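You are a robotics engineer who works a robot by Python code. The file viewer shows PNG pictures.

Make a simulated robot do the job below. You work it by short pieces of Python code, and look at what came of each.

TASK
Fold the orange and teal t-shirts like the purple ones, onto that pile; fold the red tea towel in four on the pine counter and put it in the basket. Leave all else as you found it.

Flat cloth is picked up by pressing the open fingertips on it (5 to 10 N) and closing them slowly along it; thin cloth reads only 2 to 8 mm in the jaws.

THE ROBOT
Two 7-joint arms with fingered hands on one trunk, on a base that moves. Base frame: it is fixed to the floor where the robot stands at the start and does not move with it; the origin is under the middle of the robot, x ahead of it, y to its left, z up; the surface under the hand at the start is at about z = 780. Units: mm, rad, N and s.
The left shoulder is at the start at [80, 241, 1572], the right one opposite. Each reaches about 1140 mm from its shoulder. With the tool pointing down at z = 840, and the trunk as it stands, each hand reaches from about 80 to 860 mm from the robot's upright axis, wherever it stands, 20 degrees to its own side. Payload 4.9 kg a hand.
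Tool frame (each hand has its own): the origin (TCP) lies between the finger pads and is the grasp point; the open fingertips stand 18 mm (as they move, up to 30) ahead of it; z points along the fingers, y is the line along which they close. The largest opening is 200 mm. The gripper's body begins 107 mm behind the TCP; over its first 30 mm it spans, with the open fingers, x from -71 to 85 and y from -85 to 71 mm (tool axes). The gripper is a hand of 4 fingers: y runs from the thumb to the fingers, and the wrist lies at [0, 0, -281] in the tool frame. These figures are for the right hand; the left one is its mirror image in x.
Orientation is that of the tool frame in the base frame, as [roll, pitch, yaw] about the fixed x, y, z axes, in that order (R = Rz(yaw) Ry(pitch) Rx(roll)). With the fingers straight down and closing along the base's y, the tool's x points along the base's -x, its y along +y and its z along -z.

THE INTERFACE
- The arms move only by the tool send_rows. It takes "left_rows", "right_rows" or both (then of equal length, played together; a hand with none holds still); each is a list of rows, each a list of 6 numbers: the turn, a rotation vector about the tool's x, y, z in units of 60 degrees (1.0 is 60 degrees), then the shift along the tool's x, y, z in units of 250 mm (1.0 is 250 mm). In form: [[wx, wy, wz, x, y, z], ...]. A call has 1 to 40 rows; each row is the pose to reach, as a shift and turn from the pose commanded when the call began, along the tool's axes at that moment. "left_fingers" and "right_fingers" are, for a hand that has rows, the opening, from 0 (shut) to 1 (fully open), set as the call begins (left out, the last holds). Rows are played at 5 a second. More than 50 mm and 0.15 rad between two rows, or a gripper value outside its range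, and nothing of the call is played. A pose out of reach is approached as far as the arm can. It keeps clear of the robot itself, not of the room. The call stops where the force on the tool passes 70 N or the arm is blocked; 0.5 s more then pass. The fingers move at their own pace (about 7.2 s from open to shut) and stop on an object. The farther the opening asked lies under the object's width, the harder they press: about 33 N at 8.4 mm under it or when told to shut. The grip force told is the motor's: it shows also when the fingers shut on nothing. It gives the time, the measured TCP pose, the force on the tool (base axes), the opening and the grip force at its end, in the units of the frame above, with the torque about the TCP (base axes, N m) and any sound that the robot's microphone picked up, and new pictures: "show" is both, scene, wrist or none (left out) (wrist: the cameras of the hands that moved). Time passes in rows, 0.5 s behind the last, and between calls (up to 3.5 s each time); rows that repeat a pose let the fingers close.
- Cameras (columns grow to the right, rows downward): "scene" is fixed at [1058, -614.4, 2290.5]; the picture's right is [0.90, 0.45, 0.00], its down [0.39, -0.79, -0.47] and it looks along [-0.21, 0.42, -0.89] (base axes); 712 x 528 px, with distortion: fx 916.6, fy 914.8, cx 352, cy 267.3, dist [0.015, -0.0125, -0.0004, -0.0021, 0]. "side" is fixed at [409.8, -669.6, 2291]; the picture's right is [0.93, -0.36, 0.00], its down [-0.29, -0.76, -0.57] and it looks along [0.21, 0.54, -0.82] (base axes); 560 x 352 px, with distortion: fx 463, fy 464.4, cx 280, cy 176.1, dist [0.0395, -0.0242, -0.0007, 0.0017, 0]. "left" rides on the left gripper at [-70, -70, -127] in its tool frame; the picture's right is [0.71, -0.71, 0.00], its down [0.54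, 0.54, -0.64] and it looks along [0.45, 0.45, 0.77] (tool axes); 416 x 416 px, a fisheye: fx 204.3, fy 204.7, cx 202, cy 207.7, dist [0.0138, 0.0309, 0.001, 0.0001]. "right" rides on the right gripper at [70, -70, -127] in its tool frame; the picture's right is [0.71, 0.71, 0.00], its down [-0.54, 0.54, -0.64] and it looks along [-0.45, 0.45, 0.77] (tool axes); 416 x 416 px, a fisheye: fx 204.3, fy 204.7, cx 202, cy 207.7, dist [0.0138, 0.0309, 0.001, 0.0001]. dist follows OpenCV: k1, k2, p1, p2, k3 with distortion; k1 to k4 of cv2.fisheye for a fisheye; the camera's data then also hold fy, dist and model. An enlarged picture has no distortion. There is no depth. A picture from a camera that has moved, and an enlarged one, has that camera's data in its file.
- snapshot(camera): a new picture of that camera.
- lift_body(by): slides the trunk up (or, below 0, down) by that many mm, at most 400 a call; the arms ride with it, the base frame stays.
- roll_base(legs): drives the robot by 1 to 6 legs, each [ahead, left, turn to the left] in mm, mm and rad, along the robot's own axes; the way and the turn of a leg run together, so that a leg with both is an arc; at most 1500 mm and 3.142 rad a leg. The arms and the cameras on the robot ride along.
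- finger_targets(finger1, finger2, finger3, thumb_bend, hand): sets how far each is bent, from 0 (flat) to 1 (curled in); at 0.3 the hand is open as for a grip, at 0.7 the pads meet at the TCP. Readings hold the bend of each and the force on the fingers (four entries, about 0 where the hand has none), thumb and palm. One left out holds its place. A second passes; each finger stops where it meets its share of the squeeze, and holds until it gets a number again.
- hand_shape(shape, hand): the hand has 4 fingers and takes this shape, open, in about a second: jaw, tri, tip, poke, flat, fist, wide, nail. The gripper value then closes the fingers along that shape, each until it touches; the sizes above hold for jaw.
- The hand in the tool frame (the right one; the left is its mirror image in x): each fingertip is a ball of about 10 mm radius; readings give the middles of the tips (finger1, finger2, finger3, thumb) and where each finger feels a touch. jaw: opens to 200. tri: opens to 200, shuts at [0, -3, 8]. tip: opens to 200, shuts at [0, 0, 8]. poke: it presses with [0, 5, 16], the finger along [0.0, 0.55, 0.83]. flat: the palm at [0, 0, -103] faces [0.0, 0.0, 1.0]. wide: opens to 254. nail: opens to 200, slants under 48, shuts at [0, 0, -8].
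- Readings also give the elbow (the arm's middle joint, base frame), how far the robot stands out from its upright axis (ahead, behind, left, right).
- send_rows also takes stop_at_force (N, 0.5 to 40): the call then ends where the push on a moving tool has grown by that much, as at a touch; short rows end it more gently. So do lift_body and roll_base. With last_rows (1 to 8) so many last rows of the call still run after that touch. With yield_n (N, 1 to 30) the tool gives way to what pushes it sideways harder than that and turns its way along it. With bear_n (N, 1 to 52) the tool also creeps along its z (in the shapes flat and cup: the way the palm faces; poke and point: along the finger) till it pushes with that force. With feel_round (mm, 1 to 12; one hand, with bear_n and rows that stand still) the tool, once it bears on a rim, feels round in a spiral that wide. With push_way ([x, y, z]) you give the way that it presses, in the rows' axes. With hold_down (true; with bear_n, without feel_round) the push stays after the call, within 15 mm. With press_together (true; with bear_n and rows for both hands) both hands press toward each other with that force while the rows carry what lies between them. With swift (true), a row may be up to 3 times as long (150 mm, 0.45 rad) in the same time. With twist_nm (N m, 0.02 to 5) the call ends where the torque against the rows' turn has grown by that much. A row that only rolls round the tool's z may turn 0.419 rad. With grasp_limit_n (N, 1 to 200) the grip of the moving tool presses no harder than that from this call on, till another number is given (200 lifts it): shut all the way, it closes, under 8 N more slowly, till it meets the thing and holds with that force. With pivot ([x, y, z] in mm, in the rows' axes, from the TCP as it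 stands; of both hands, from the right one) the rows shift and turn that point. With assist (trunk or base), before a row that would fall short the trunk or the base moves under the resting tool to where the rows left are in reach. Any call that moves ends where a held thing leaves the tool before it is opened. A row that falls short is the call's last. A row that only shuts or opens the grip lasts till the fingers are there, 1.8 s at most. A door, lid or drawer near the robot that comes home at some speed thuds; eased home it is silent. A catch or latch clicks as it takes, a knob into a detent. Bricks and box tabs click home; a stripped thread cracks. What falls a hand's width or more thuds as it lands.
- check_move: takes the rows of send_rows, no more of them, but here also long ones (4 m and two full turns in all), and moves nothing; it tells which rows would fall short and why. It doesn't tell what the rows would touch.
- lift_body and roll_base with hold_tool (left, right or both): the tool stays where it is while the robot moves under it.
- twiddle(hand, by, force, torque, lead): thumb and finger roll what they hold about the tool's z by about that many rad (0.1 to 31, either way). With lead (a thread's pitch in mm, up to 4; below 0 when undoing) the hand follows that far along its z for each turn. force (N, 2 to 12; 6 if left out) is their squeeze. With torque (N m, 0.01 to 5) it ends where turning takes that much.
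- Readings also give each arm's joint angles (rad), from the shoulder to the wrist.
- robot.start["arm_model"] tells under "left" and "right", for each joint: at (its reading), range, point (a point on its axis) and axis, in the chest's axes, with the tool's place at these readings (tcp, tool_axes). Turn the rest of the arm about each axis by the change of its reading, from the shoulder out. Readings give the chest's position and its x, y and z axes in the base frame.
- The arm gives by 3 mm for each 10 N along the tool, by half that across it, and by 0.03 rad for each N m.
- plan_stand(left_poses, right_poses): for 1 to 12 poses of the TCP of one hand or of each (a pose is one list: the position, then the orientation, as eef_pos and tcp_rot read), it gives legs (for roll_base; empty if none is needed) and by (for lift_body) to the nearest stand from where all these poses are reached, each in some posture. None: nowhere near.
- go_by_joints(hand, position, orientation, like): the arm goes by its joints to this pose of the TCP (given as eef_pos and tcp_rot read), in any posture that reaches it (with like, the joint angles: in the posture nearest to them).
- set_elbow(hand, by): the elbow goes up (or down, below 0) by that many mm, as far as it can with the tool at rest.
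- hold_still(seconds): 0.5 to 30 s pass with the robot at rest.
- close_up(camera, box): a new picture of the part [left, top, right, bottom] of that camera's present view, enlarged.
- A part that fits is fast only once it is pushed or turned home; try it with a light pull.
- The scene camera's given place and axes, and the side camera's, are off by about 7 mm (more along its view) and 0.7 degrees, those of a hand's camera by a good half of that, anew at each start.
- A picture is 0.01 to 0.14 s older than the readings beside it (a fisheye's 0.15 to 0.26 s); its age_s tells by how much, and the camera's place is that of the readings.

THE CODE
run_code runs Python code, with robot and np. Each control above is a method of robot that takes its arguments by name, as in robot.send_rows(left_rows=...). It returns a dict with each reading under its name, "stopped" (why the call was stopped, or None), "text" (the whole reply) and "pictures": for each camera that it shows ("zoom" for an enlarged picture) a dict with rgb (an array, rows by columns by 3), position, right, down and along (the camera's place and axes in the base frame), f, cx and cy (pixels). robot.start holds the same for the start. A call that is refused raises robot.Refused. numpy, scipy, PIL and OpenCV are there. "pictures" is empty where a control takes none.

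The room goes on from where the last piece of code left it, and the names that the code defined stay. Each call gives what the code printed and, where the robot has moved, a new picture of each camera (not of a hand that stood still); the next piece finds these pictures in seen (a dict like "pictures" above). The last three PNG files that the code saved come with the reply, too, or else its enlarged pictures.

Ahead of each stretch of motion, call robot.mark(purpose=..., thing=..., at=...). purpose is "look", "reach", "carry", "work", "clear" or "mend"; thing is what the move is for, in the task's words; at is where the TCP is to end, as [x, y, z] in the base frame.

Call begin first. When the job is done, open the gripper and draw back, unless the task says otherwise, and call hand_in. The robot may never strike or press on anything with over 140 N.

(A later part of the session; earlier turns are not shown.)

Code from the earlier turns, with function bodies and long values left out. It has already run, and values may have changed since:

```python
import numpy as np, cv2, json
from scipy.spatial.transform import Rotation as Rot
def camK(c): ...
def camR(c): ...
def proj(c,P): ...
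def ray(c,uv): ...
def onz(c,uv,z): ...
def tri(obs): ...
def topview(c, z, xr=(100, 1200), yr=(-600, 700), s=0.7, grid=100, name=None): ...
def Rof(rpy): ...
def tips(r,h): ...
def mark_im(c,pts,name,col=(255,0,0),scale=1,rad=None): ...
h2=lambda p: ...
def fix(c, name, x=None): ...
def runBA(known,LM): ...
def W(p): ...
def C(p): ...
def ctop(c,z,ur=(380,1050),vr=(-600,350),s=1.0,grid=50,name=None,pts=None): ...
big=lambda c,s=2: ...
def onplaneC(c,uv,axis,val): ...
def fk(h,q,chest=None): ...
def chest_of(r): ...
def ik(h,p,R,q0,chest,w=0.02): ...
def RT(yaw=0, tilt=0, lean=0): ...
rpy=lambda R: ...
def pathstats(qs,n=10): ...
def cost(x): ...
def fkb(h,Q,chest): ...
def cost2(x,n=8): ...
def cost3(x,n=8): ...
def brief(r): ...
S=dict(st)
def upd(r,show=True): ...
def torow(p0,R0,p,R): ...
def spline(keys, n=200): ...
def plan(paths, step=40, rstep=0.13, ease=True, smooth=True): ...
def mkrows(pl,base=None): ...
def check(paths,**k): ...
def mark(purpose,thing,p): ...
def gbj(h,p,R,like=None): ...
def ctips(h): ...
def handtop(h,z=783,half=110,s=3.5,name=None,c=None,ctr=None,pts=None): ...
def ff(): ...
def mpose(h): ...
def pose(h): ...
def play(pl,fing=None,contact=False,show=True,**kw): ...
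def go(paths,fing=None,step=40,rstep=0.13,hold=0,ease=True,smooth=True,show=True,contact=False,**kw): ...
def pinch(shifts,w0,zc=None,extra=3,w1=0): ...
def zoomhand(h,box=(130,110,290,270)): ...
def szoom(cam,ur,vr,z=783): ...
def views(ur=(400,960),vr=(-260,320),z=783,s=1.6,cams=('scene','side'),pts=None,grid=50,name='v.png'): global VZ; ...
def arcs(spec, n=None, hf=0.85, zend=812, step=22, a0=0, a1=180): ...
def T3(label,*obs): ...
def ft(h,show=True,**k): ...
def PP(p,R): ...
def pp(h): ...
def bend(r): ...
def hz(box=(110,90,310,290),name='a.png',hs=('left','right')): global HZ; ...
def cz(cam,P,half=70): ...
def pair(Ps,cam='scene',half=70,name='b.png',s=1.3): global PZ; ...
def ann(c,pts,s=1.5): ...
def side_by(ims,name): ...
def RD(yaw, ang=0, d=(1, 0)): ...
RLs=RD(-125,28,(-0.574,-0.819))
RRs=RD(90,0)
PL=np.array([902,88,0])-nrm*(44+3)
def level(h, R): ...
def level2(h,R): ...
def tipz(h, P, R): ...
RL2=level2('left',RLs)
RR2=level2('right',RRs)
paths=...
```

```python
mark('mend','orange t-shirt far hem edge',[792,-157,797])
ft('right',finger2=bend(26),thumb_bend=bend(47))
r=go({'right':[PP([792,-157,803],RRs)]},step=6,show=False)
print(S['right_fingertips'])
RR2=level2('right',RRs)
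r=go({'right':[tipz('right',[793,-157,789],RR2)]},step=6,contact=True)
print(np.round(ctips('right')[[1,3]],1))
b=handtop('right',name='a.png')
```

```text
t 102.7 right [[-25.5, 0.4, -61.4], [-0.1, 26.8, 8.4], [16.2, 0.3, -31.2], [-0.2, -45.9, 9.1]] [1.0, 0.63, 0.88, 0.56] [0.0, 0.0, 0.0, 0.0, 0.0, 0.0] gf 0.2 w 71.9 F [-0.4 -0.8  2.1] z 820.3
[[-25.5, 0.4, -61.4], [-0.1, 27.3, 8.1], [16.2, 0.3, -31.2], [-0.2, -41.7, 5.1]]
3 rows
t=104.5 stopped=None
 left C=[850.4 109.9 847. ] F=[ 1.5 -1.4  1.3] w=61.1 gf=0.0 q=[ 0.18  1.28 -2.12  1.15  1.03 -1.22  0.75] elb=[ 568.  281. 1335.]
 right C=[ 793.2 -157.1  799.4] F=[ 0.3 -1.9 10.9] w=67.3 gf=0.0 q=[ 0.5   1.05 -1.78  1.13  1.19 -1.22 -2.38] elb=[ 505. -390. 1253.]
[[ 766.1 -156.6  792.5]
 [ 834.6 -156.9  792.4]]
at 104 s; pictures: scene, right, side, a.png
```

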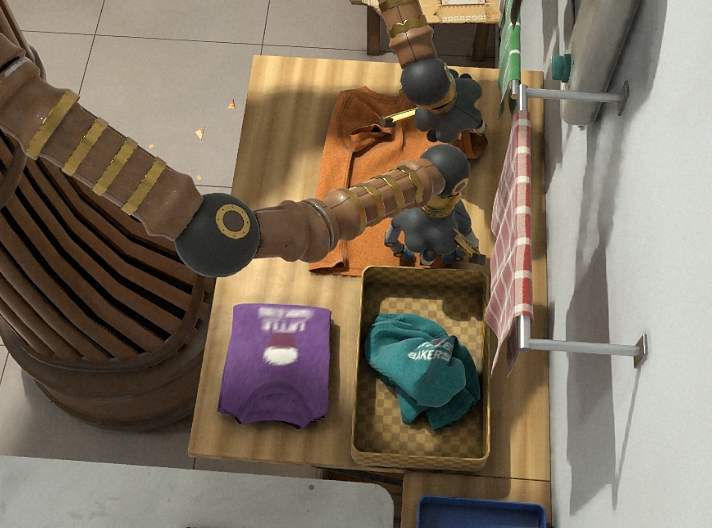

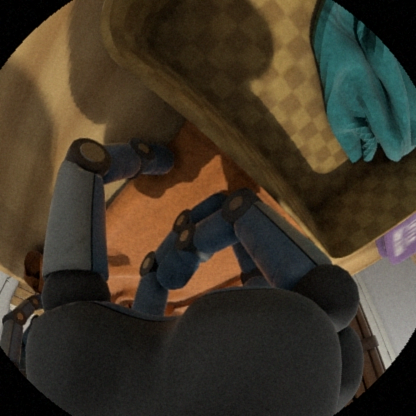

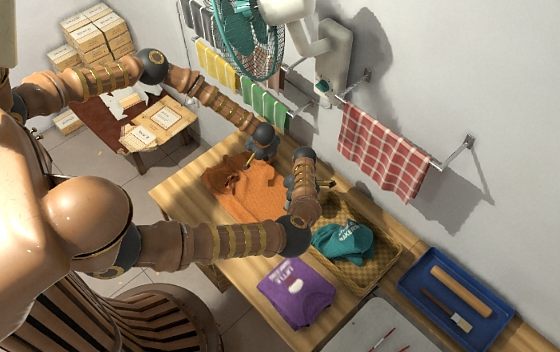

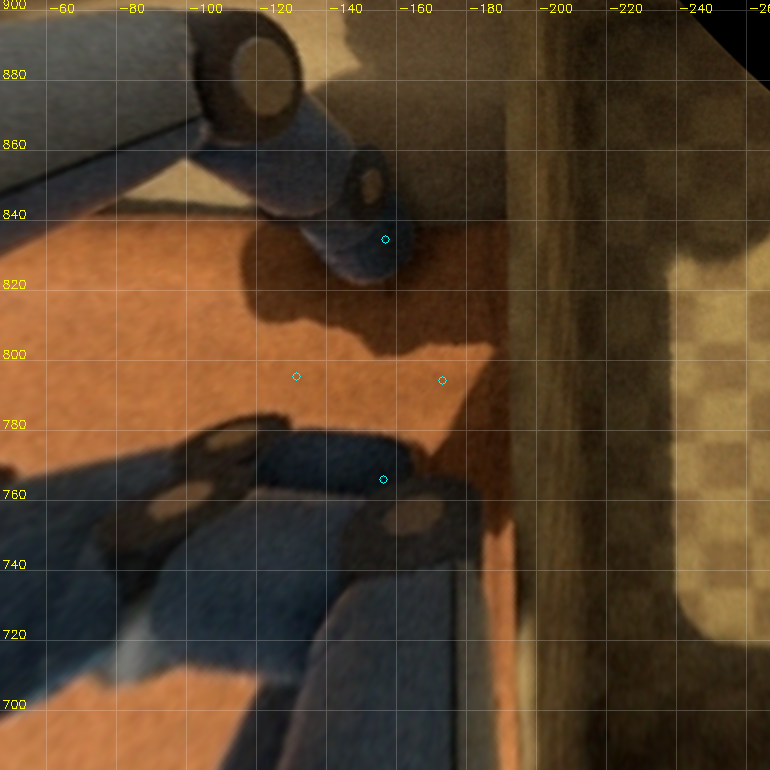

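```python
ft('right',finger2=0.75,thumb_bend=0.72)
upd(robot.hold_still(seconds=0.5),False);print(S['right_fingertips'])
mark('work','orange t-shirt: fold the far side in',[785,-157,835])
paths={'left':[PP([838,112,875],RD(-113,26,(-0.65,-0.75))),PP([812,110,922],RD(-100,22,(-0.8,-0.6)))],
'right':[PP([792,-156,810],RT(90,2)),PP([785,-155,828],RT(90,12))]}
r=go(paths,step=14)
views(s=1.5);hz((40,30,340,330),'b.png')
```

```text
t 105.7 right [[-25.5, 0.4, -61.4], [-0.6, 9.1, 6.1], [16.2, 0.3, -31.2], [0.4, -10.3, 7.8]] [1.0, 0.71, 0.88, 0.7] [0.0, 0.0, 0.0, 0.0, 0.1, 0.0] gf 0.0 w 59.2 F [ 2.7 -1.   9.6] z 800.5
[[-25.5, 0.4, -61.4], [-0.6, 9.1, 6.1], [16.2, 0.3, -31.2], [0.4, -10.3, 7.8]]
7 rows
t=108.1 stopped=None
 left C=[809.3 108.4 929.8] F=[ 0.4 -0.6  1.6] w=61.1 gf=0.1 q=[ 0.41  1.37 -2.02  1.56  0.97 -1.27  1.2 ] elb=[ 558.  382. 1376.]
 right C=[ 783.1 -154.6  836.4] F=[ 0.5 -1.5  0.9] w=59.5 gf=0.0 q=[ 0.68  1.09 -1.89  1.5   0.9  -1.14 -2.09] elb=[ 476. -455. 1261.]
at 109 s; pictures: scene, right, left, side, v.png, b.png
```

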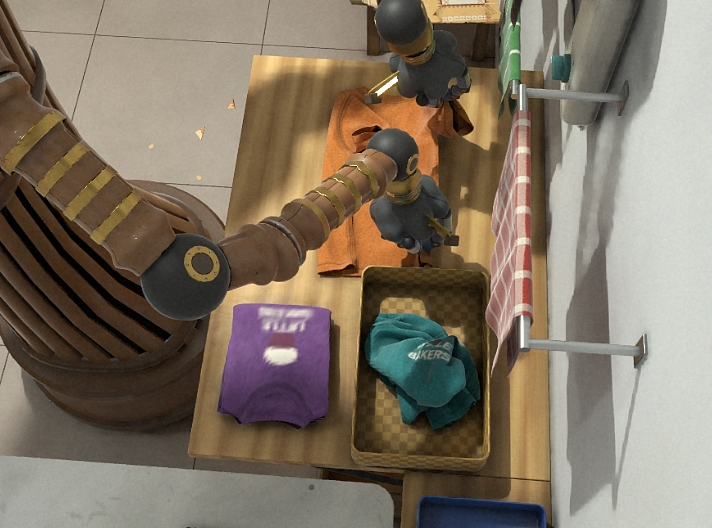

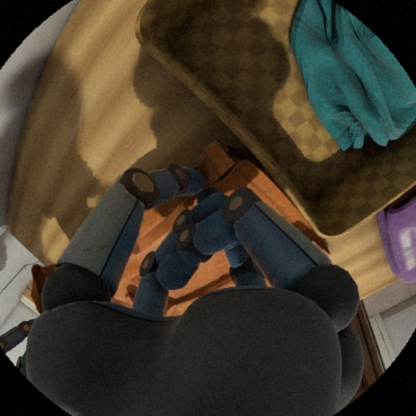

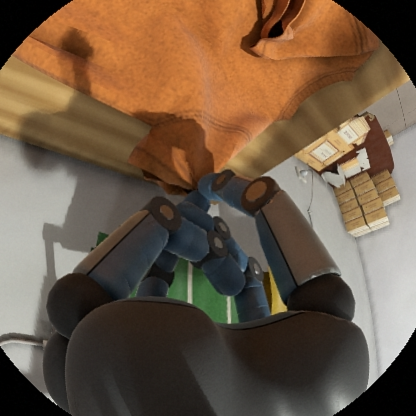

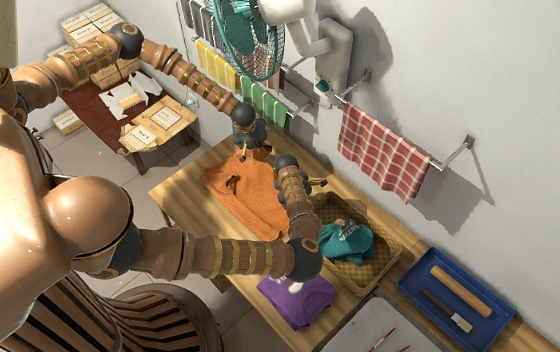

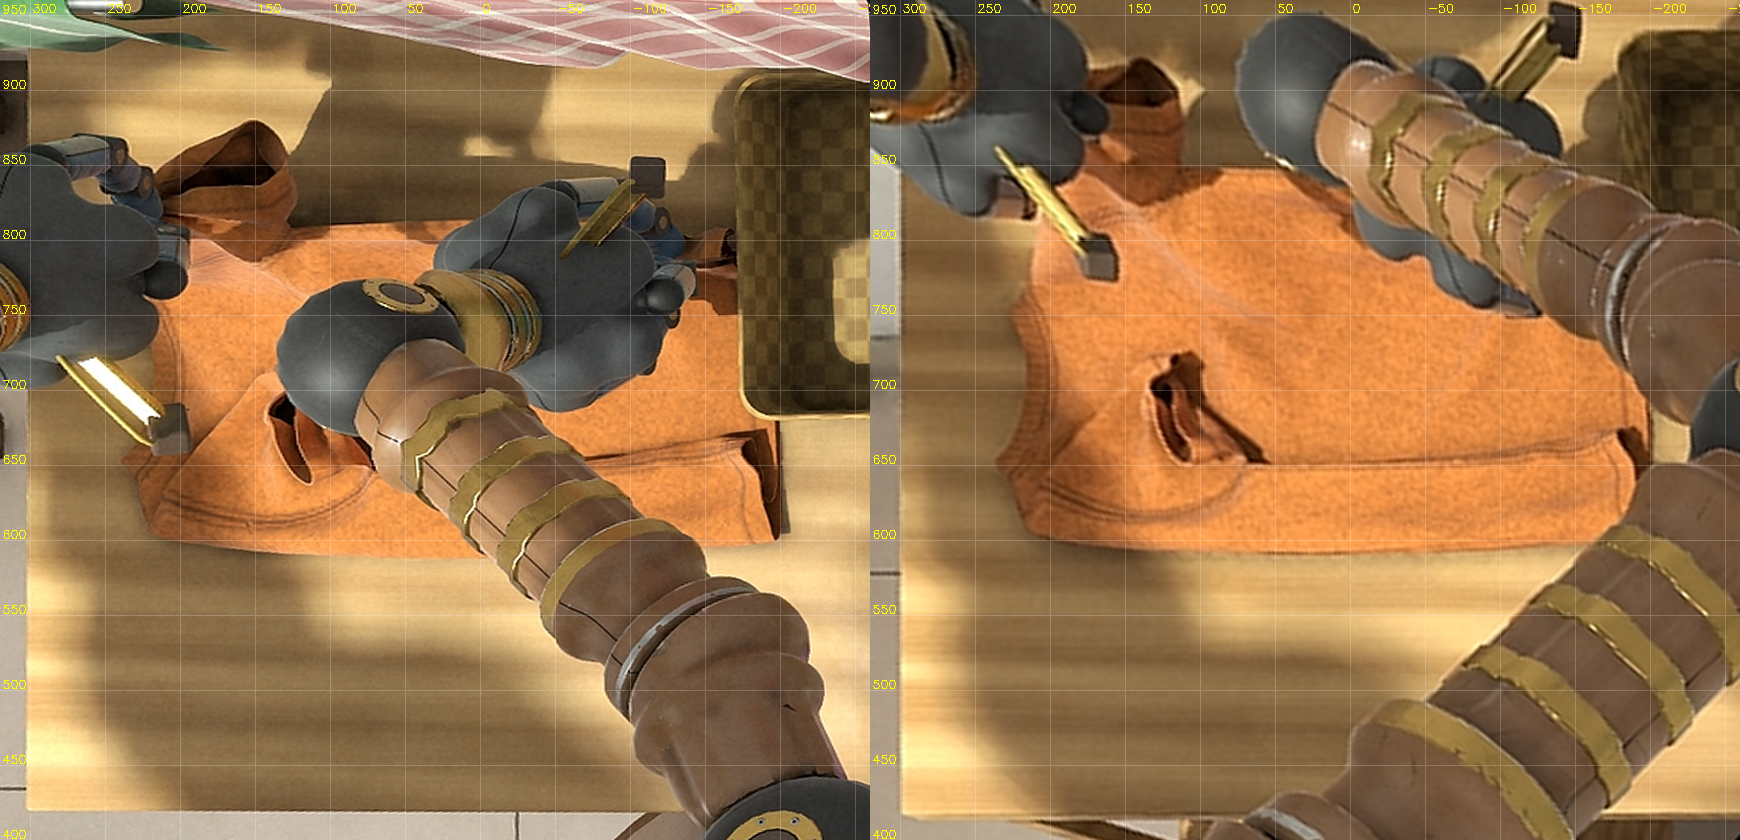

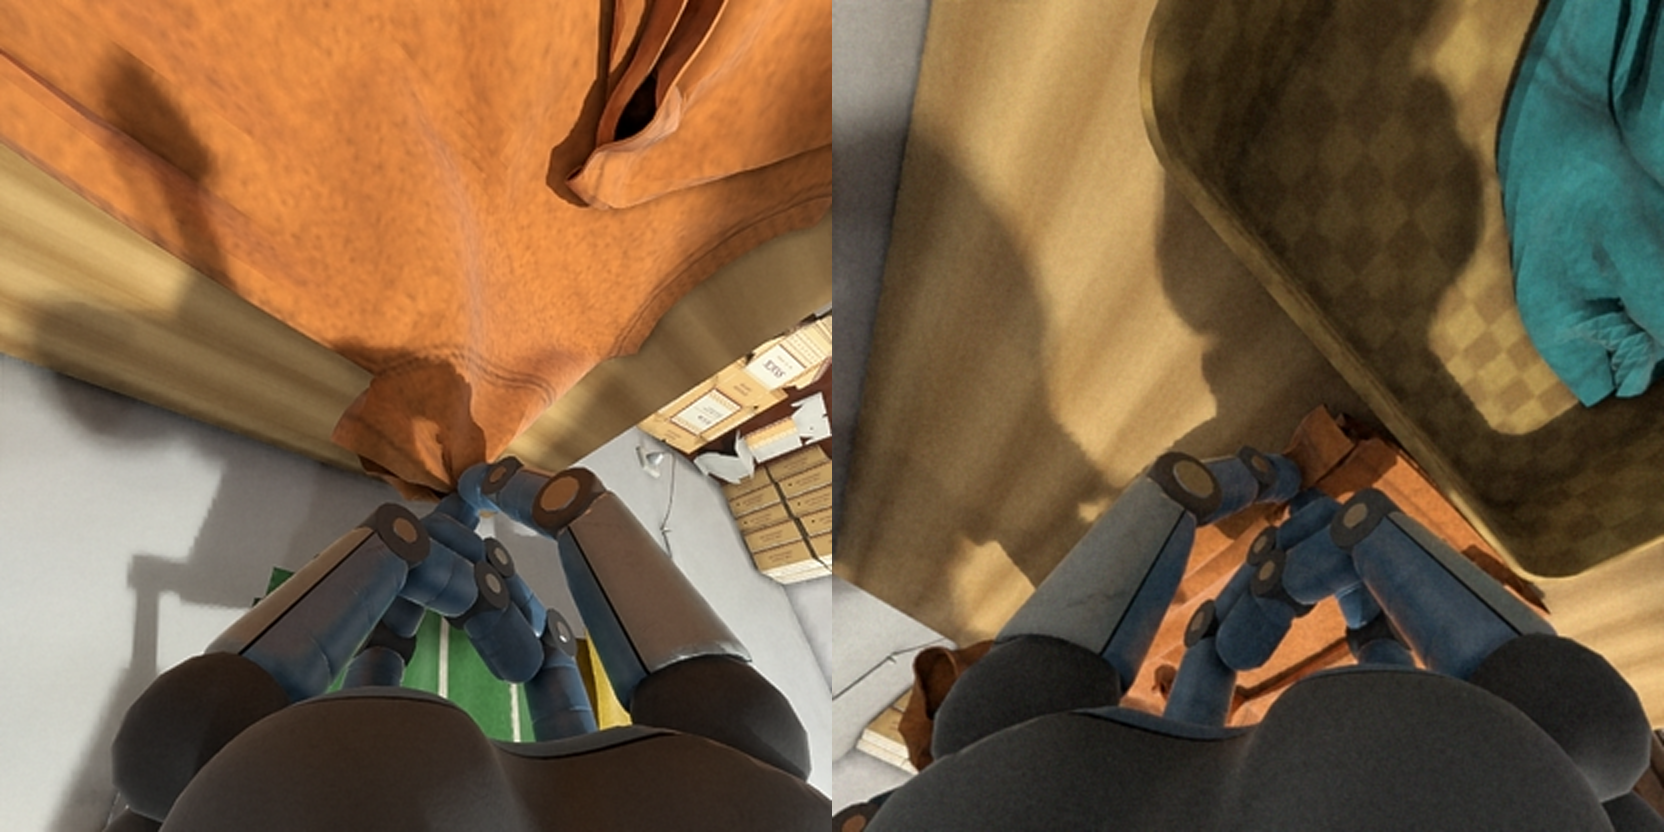

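```python
mark('work','orange t-shirt: fold the far side in',[750,-155,806])
paths={'left':[PP([780,110,898],RD(-85,25,(-0.9,-0.45))),PP([725,112,858],RD(-70,28,(-0.85,-0.5))),PP([672,114,808],RD(-58,30,(-0.85,-0.5)))],
'right':[PP([778,-155,822],RT(90,18)),PP([765,-155,814],RT(90,25)),PP([752,-155,802],RT(90,30))]}
check(paths)
r=go(paths,step=16)
views(s=1.5);hz((40,30,340,330),'b.png')
```

```text
7 rows: every row is in reach
left fingertips at the last pose, as now bent (base frame): [[535.0, 350.0, 867.0], [577.0, 362.0, 814.0], [577.0, 338.0, 842.0], [573.0, 354.0, 802.0]]
right fingertips at the last pose, as now bent (base frame): [[713.0, 154.0, 861.0], [747.0, 140.0, 799.0], [743.0, 121.0, 836.0], [764.0, 147.0, 807.0]]
12 rows
t=111.9 stopped=None
 left C=[668.4 112.  814.5] F=[ 0.2 -0.3  1.1] w=61.1 gf=0.0 q=[ 0.56  1.03 -2.14  1.76  0.41 -1.46  2.16] elb=[ 478.  412. 1234.]
 right C=[ 748.3 -155.6  808.5] F=[ 1.7 -2.3  5.3] w=59.5 gf=0.0 q=[ 0.85  0.97 -2.07  1.7   0.31 -1.07 -1.78] elb=[ 411. -486. 1211.]
at 112 s; pictures: scene, right, left, side, v.png, b.png
```

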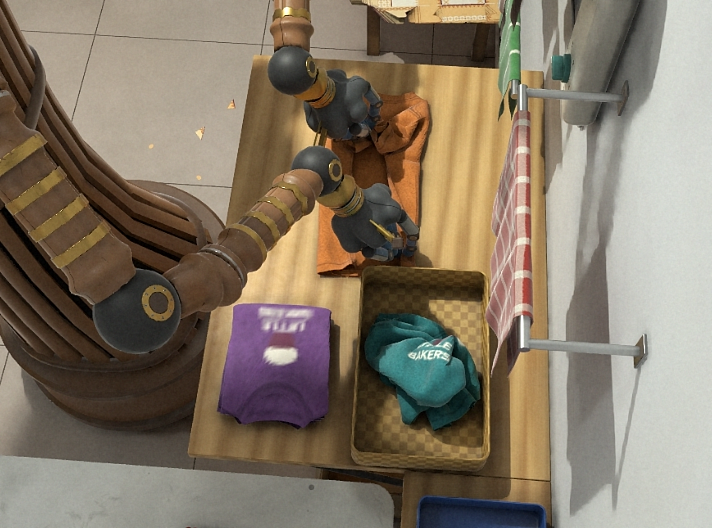

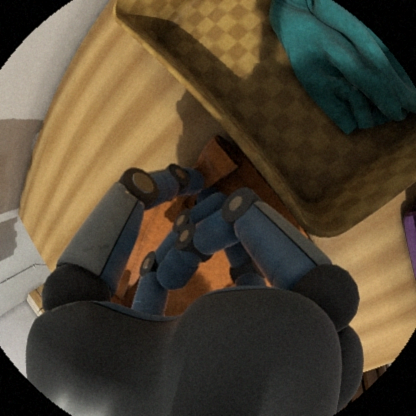

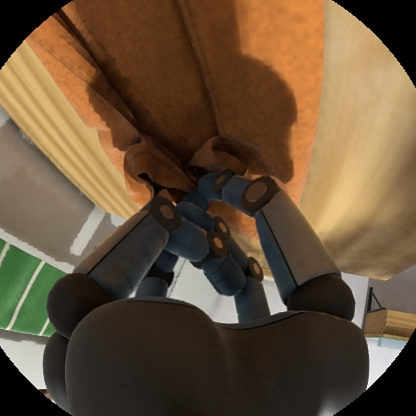

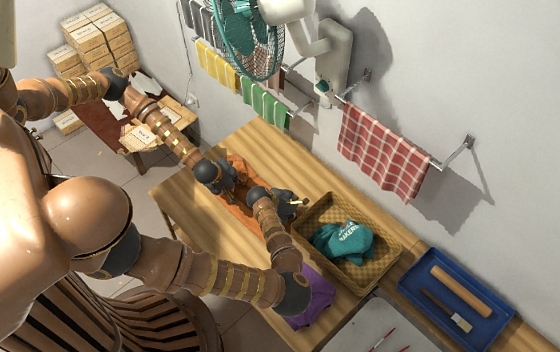

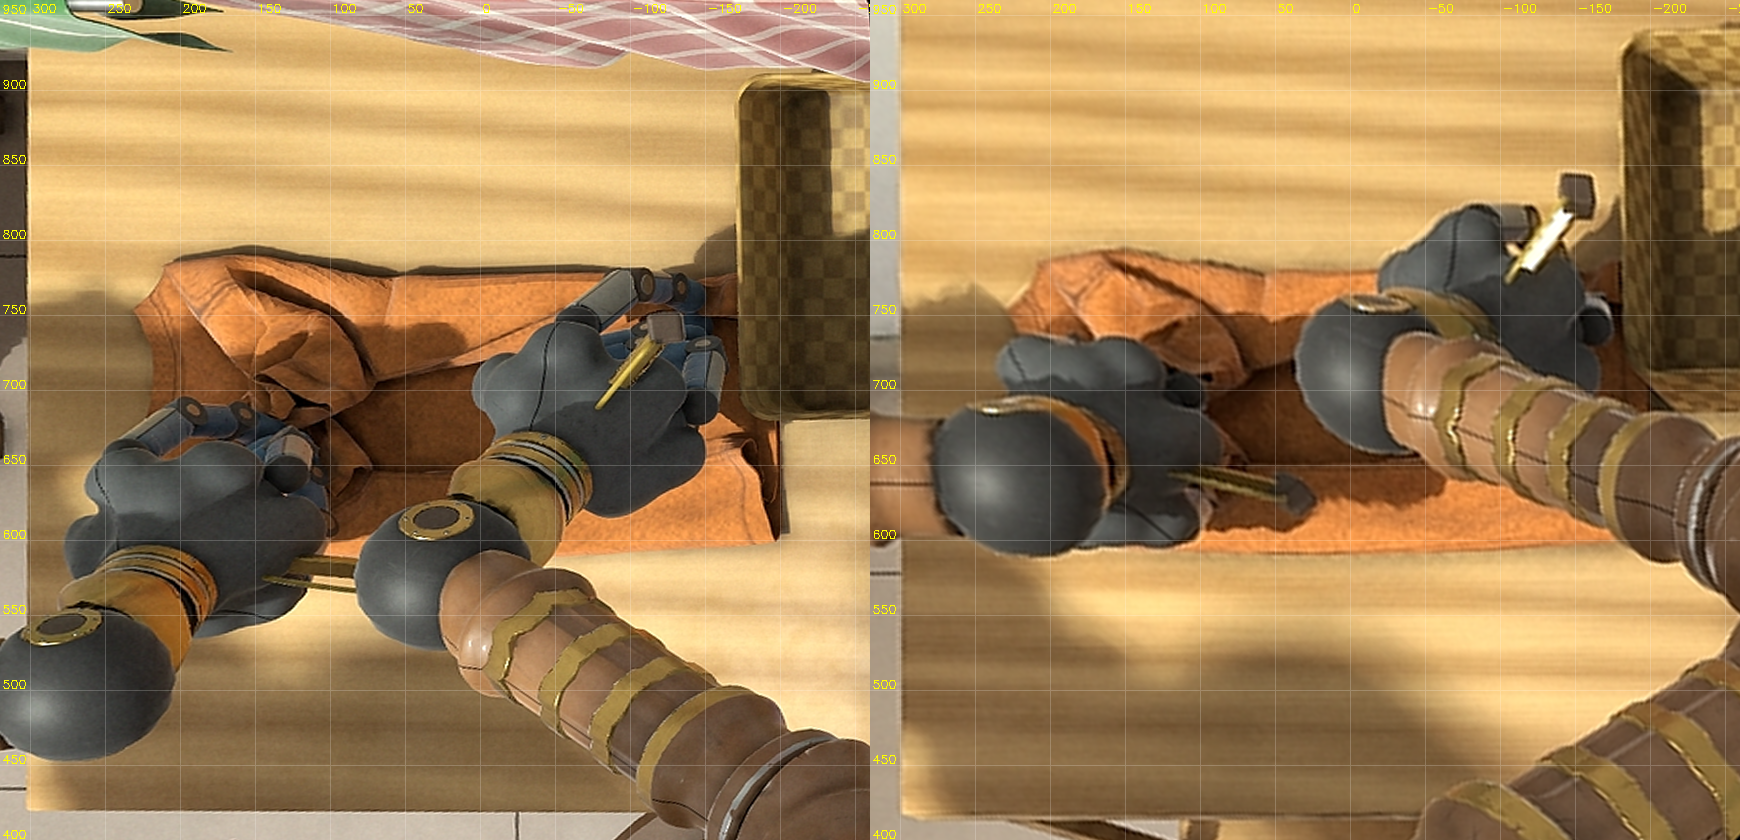

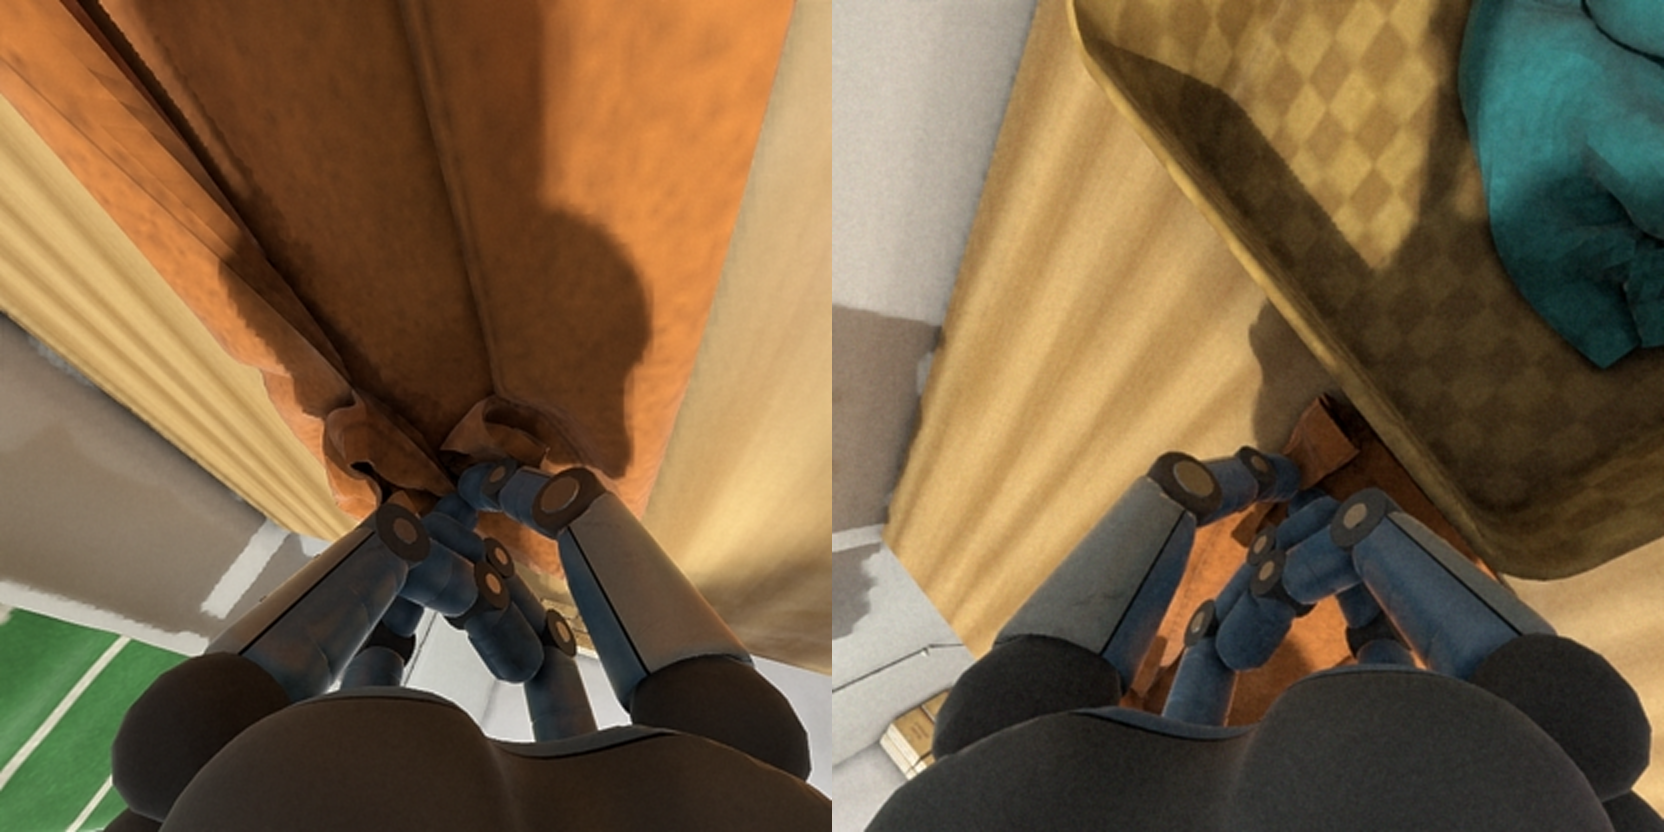

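```python
r=go({'left':[PP([652,116,818],RD(-58,22,(-0.85,-0.5)))],'right':[PP([753,-155,806],RT(90,12))]},step=12,rstep=0.1)
mark('clear','orange t-shirt',[690,-150,850])
ft('left',finger2=bend(22),thumb_bend=bend(24));ft('right',finger2=bend(34),thumb_bend=bend(15))
paths={'left':[PP([635,118,828],RD(-58,22,(-0.85,-0.5))),PP([600,150,900],RD(-70,22,(-0.85,-0.3)))],
'right':[PP([703,-155,808],RT(90,12)),PP([640,-150,880],RT(80,22))]}
r=go(paths,step=16)
views(s=1.5);hz((40,30,340,330),'b.png')
```

```text
4 rows
t=113.3 stopped=None
 left C=[650.  113.5 825.3] F=[ 0.5 -1.7  1.4] w=61.1 gf=0.0 q=[ 0.64  1.05 -2.11  1.81  0.54 -1.41  2.08] elb=[ 470.  438. 1241.]
 right C=[ 750.9 -155.1  813.5] F=[-0.5  1.6  1. ] w=59.5 gf=0.1 q=[ 0.72  1.06 -1.95  1.55  0.83 -1.13 -2.04] elb=[ 462. -463. 1249.]
t 114.5 left [[26.3, 0.1, -61.4], [0.4, 23.1, 8.0], [-14.0, -0.3, -32.3], [0.2, -20.8, 4.4]] [1.0, 0.65, 0.88, 0.65] [0.1, 0.1, 0.0, 0.1, 0.0, 0.0] gf 0.1 w 60.5 F [ 0.3 -1.4  1.4] z 825.1
t 115.8 right [[-25.5, 0.4, -61.4], [-0.4, 32.5, 8.2], [16.2, 0.3, -31.2], [-0.6, -9.9, 5.4]] [1.0, 0.61, 0.88, 0.69] [0.1, 0.0, 0.2, 0.0, 0.0, 0.1] gf 0.2 w 56.4 F [-0.2  1.1  1.2] z 813.7
10 rows
t=118.3 stopped=None
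 left C=[597.2 149.6 906.9] F=[ 0.  -1.   1.8] w=60.1 gf=0.0 q=[ 0.77  1.23 -2.2   2.14  0.55 -1.43  2.  ] elb=[ 463.  506. 1308.]
 right C=[ 637.1 -149.9  887.6] F=[ 0.6 -1.5  2.3] w=56.4 gf=0.1 q=[ 0.98  1.03 -2.1   2.06  0.46 -1.34 -1.61] elb=[ 386. -529. 1232.]
at 118 s; pictures: scene, right, left, side, v.png, b.png
```

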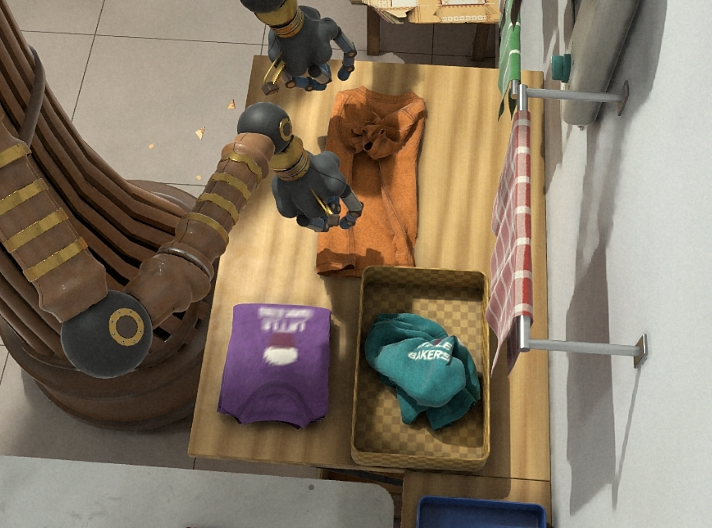

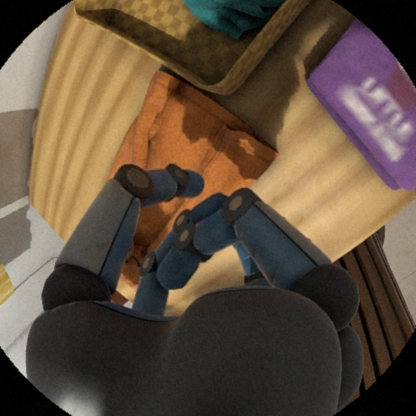

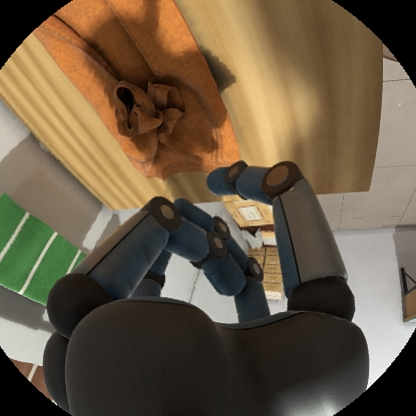

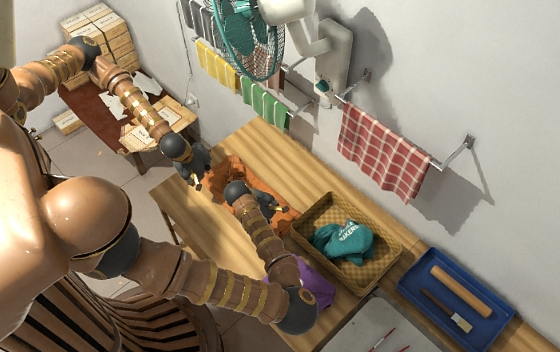

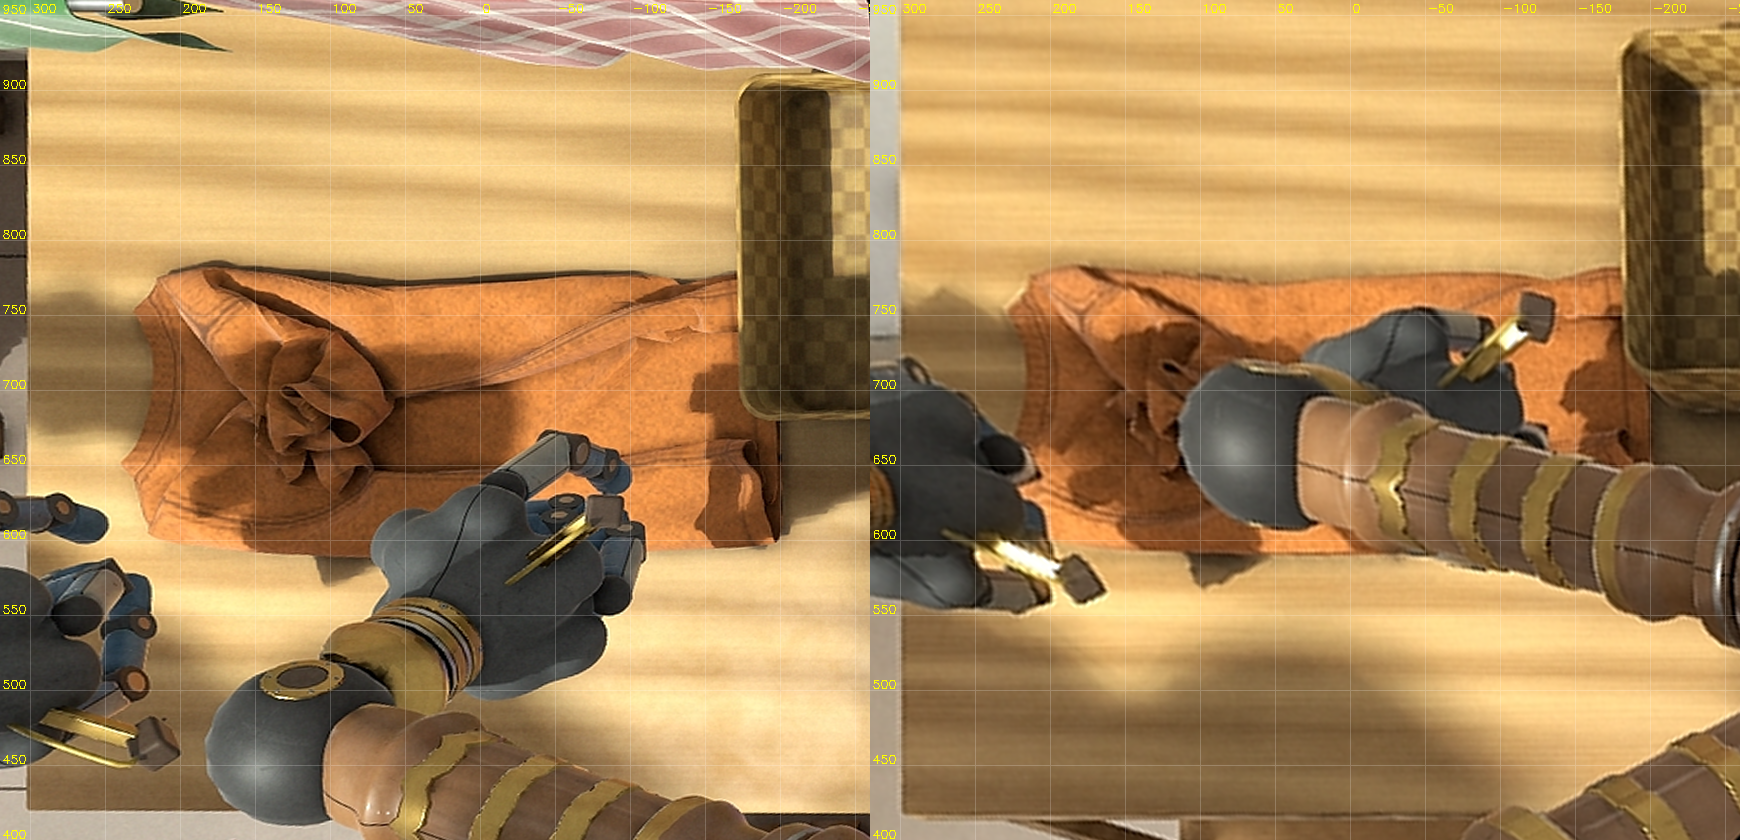

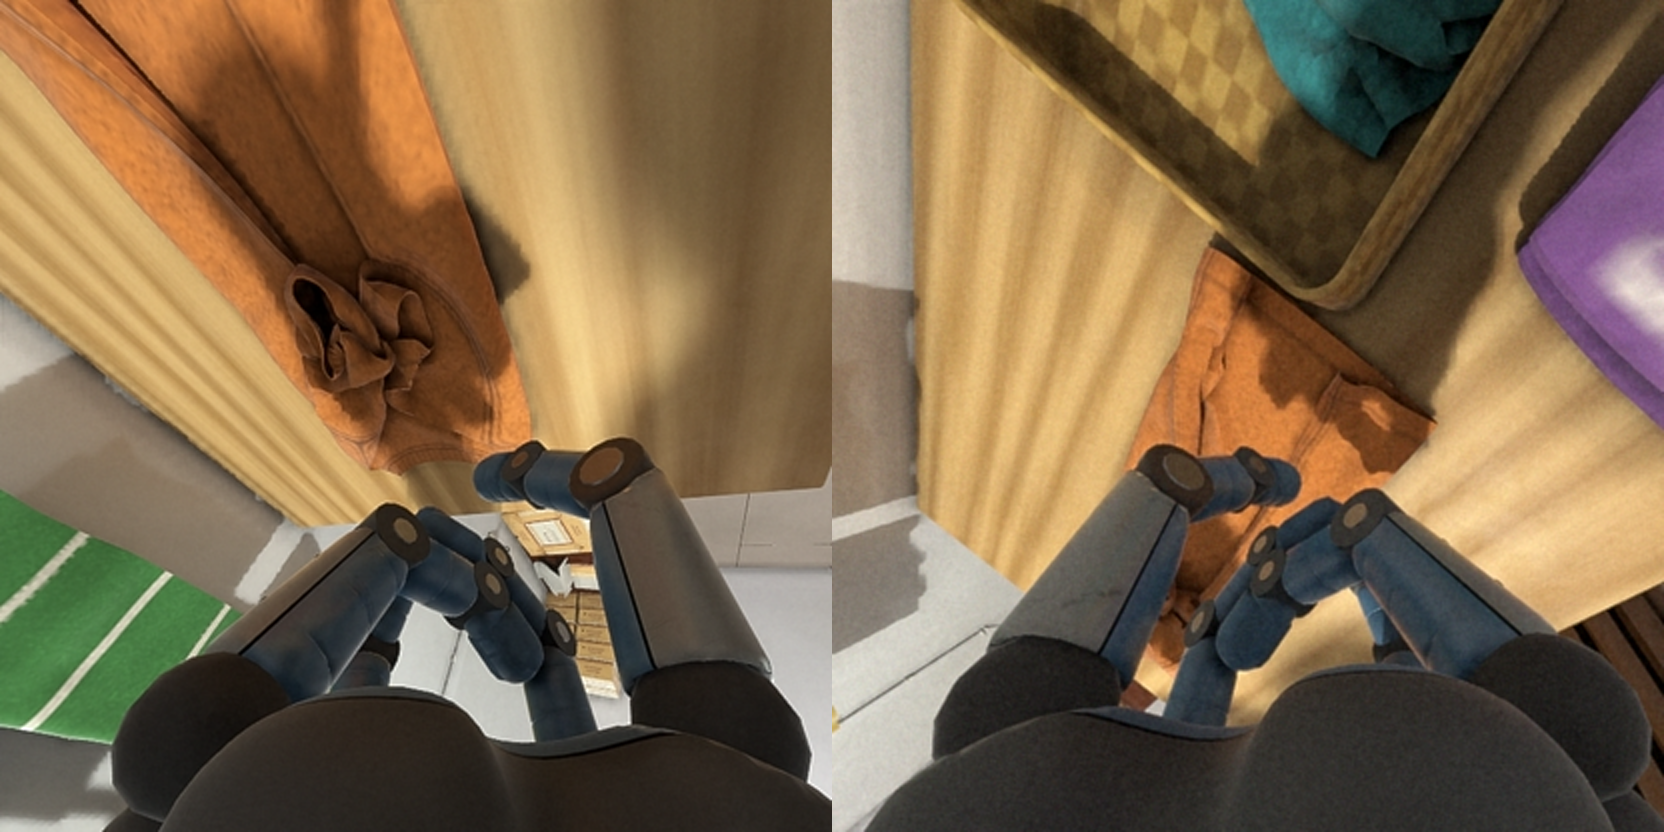

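```python
zs=cz('scene',[690,115,805],85);zl1=fix(robot.close_up(camera='left',box=[100,55,210,165])['pictures']['zoom'],'left')
side_by([ann(zs,[],1.5),ann(zl1,[],2)],'a.png')
zr1=fix(robot.close_up(camera='right',box=[115,55,285,225])['pictures']['zoom'],'right');zs2=cz('scene',[720,-130,790],85)
side_by([ann(zs2,[],1.5),ann(zr1,[],2)],'b.png')
```

```text
at 118 s; pictures: a.png, b.png
```

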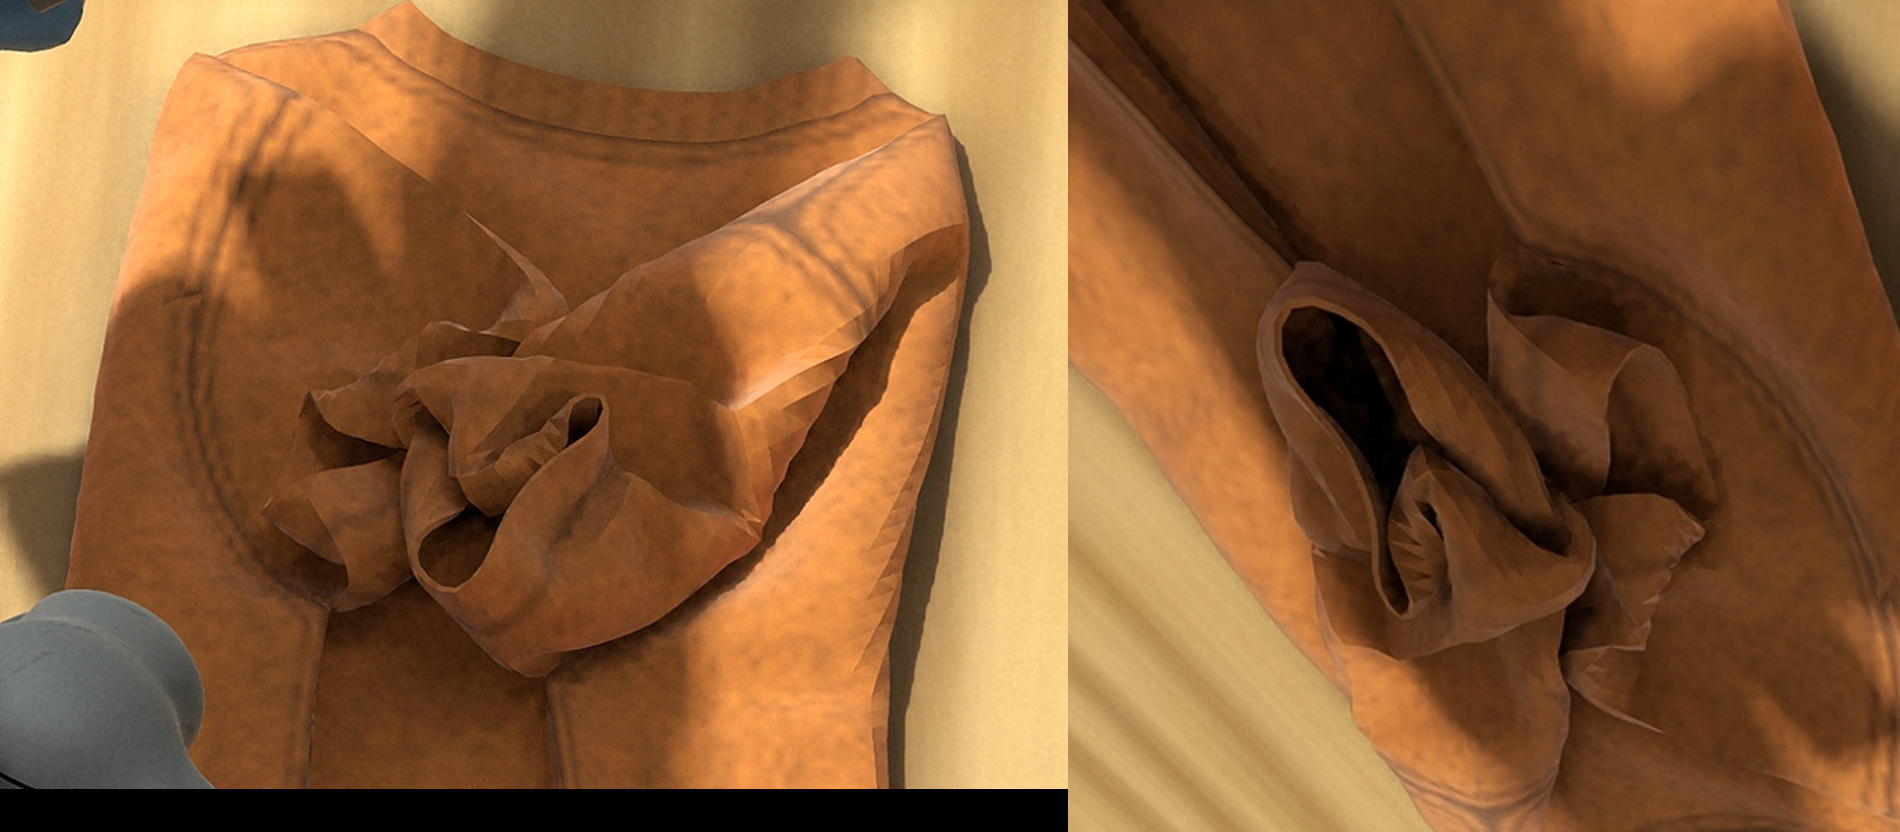

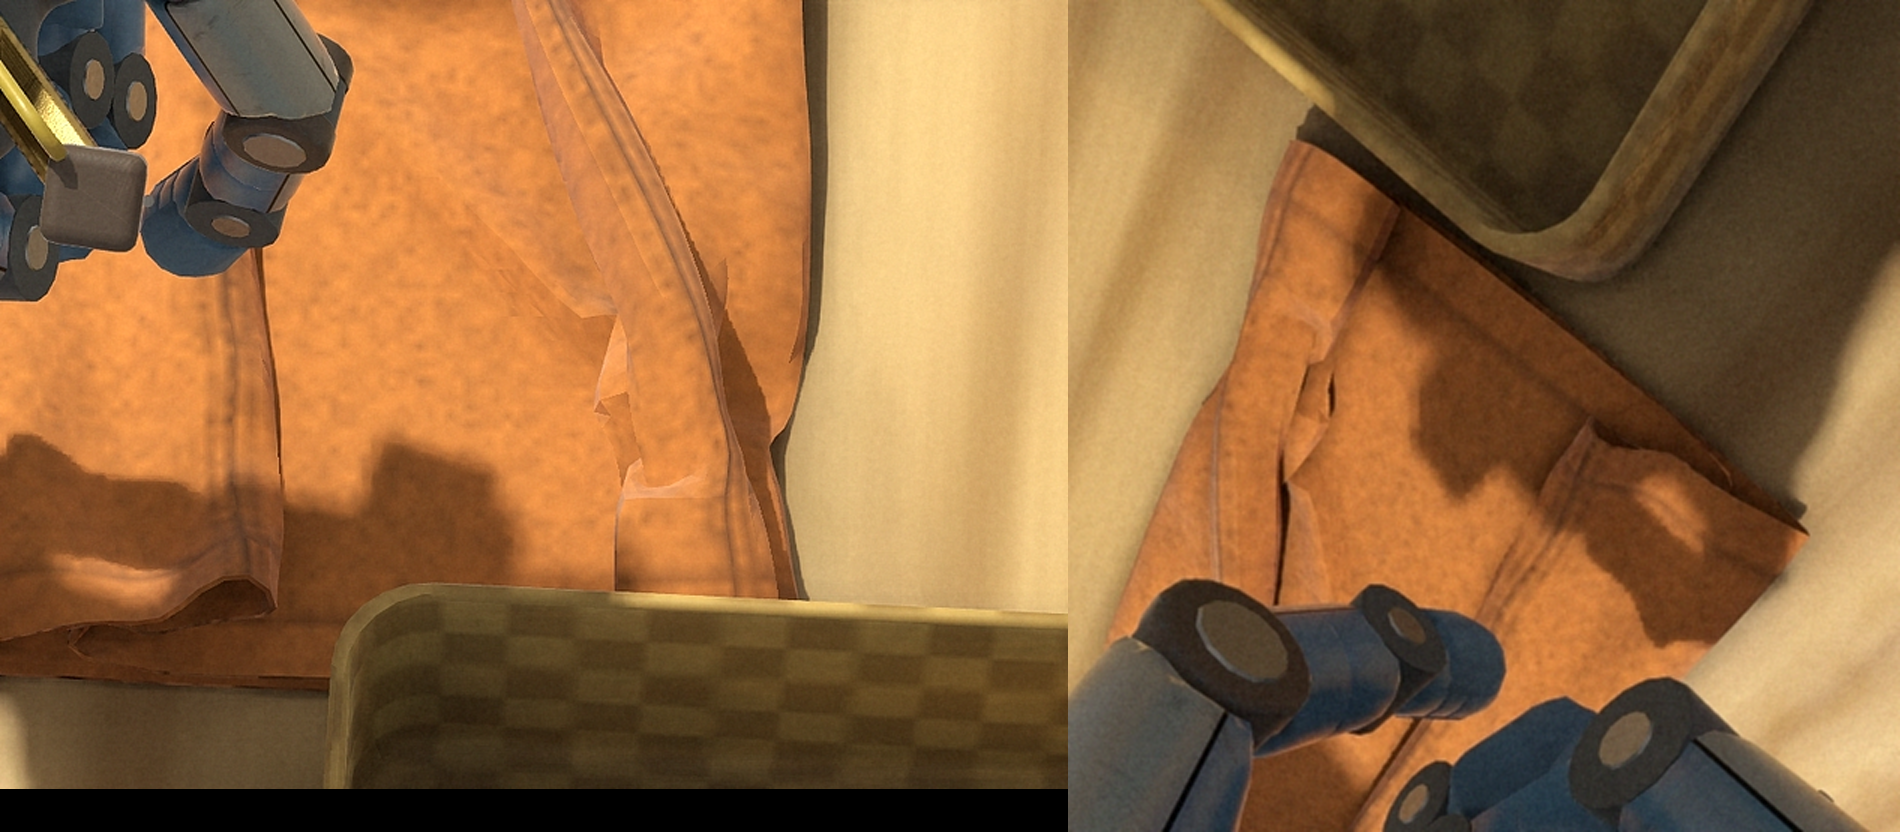

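```python
A_=lambda p,s=1.5:((p[0]+.5)/s-.5,(p[1]+.5)/s-.5)
B_=lambda p,s=2,off=1068:((p[0]-off+.5)/s-.5,(p[1]+.5)/s-.5)
T3('cuff end +v',(zs,A_((595,398))),(zl1,B_((1400,612))))
T3('cuff end -v',(zs,A_((450,590))),(zl1,B_((1293,305))))
T3('armpit',(zs,A_((540,675))),(zl1,B_((1305,263))))
T3('inner point',(zs,A_((497,514))),(zl1,B_((1418,447))))
T3('front',(zs,A_((398,390))),(zl1,B_((1592,560))))
T3('near cuff',(zs,A_((306,394))),(zl1,B_((1704,532))))
T3('near cuff2',(zs,A_((305,480))),(zl1,B_((1640,347))))
T3('back',(zs,A_((755,530))),(zl1,B_((1315,548))))
T3('near hem corner',(zs2,A_((275,607))),(zr1,B_((1592,420))))
T3('Z edge',(zs2,A_((728,490))),(zr1,B_((1262,290))))
```

```text
cuff end +v [702.3 101.1 824.6] [0.3 0.3]
cuff end -v [675.   49.5 825. ] [0.3 0.3]
armpit [693.9  47.4 796.1] [1.1 1.1]
inner point [682.8  78.6 811.4] [0.3 0.3]
front [659.5 109.  813.2] [0.2 0.2]
near cuff [639.1 115.2 802.3] [0.8 0.8]
near cuff2 [637.6  86.5 801.6] [5.3 5.3]
back [738.8  88.6 798.4] [0.5 0.5]
near hem corner [ 667.7 -190.4  799.9] [0.5 0.5]
Z edge [ 761.9 -159.2  806.6] [0.4 0.4]
at 118 s; pictures: none, as the robot has not moved
```

```python
mark('work','orange t-shirt: stroke the cuff and the flap flat',[715,-168,812])
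ft('right',False,finger2=0.69,thumb_bend=0.68)
RLx=RT(-42);RRx=RT(90,0,-12)
paths={'left':[PP([690,95,880],RT(-52,8)),PP([732,62,835],RLx),PP([724,64,810],RLx)],
'right':[PP([750,-150,865],RT(88,8,-8)),PP([806,-165,830],RRx),PP([802,-167,802],RRx)]}
check(paths)
r=go(paths,step=25,show=False)
r=go({'left':[PP([636,108,810],RLx)],'right':[PP([718,-167,802],RRx)]},step=12)
mark('clear','orange t-shirt',[660,-140,880])
r=go({'left':[PP([615,120,835],RLx),PP([590,150,900],RT(-60,15))],'right':[PP([705,-160,830],RRx),PP([660,-140,885],RT(80,15,-5))]},step=25)
views(s=1.5);
zs=cz('scene',[690,115,805],85);zl1=fix(robot.close_up(camera='left',box=[60,30,230,200])['pictures']['zoom'],'left')
side_by([ann(zs,[],1.5),ann(zl1,[],2)],'a.png')
```

```text
6 rows: every row is in reach
left fingertips at the last pose, as now bent (base frame): [[619.0, 345.0, 880.0], [652.0, 357.0, 810.0], [658.0, 331.0, 850.0], [638.0, 316.0, 813.0]]
right fingertips at the last pose, as now bent (base frame): [[790.0, 189.0, 864.0], [793.0, 147.0, 802.0], [808.0, 145.0, 843.0], [814.0, 156.0, 805.0]]
9 rows
t=124.1 stopped=None
 left C=[636.3 107.6 818. ] F=[ 1.6 -1.7  0.5] w=60.1 gf=0.1 q=[ 0.72  1.02 -1.97  1.7   0.94 -1.3   2.02] elb=[ 451.  458. 1233.]
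 right C=[ 717.8 -165.6  809.8] F=[-0.   0.2  2. ] w=56.4 gf=0.0 q=[ 0.58  1.06 -1.91  1.44  0.96 -1.39 -2.07] elb=[ 491. -416. 1250.]
5 rows
t=125.2 stopped=stopped in row 3 (right hand): the held thing left the tool; the commanded pose is now the measured one
 left C=[606.2 128.8 860.7] F=[-2.  -3.4  0.7] w=60.1 gf=0.1 q=[ 0.82  1.09 -2.04  1.91  0.87 -1.34  2.05] elb=[ 436.  498. 1256.]
 right C=[ 694.  -153.5  853.5] F=[-0.  -1.4  0.9] w=56.4 gf=0.0 q=[ 0.67  1.08 -1.92  1.66  0.88 -1.44 -1.9 ] elb=[ 478. -449. 1258.]
at 125 s; pictures: scene, right, left, side, v.png, a.png
```

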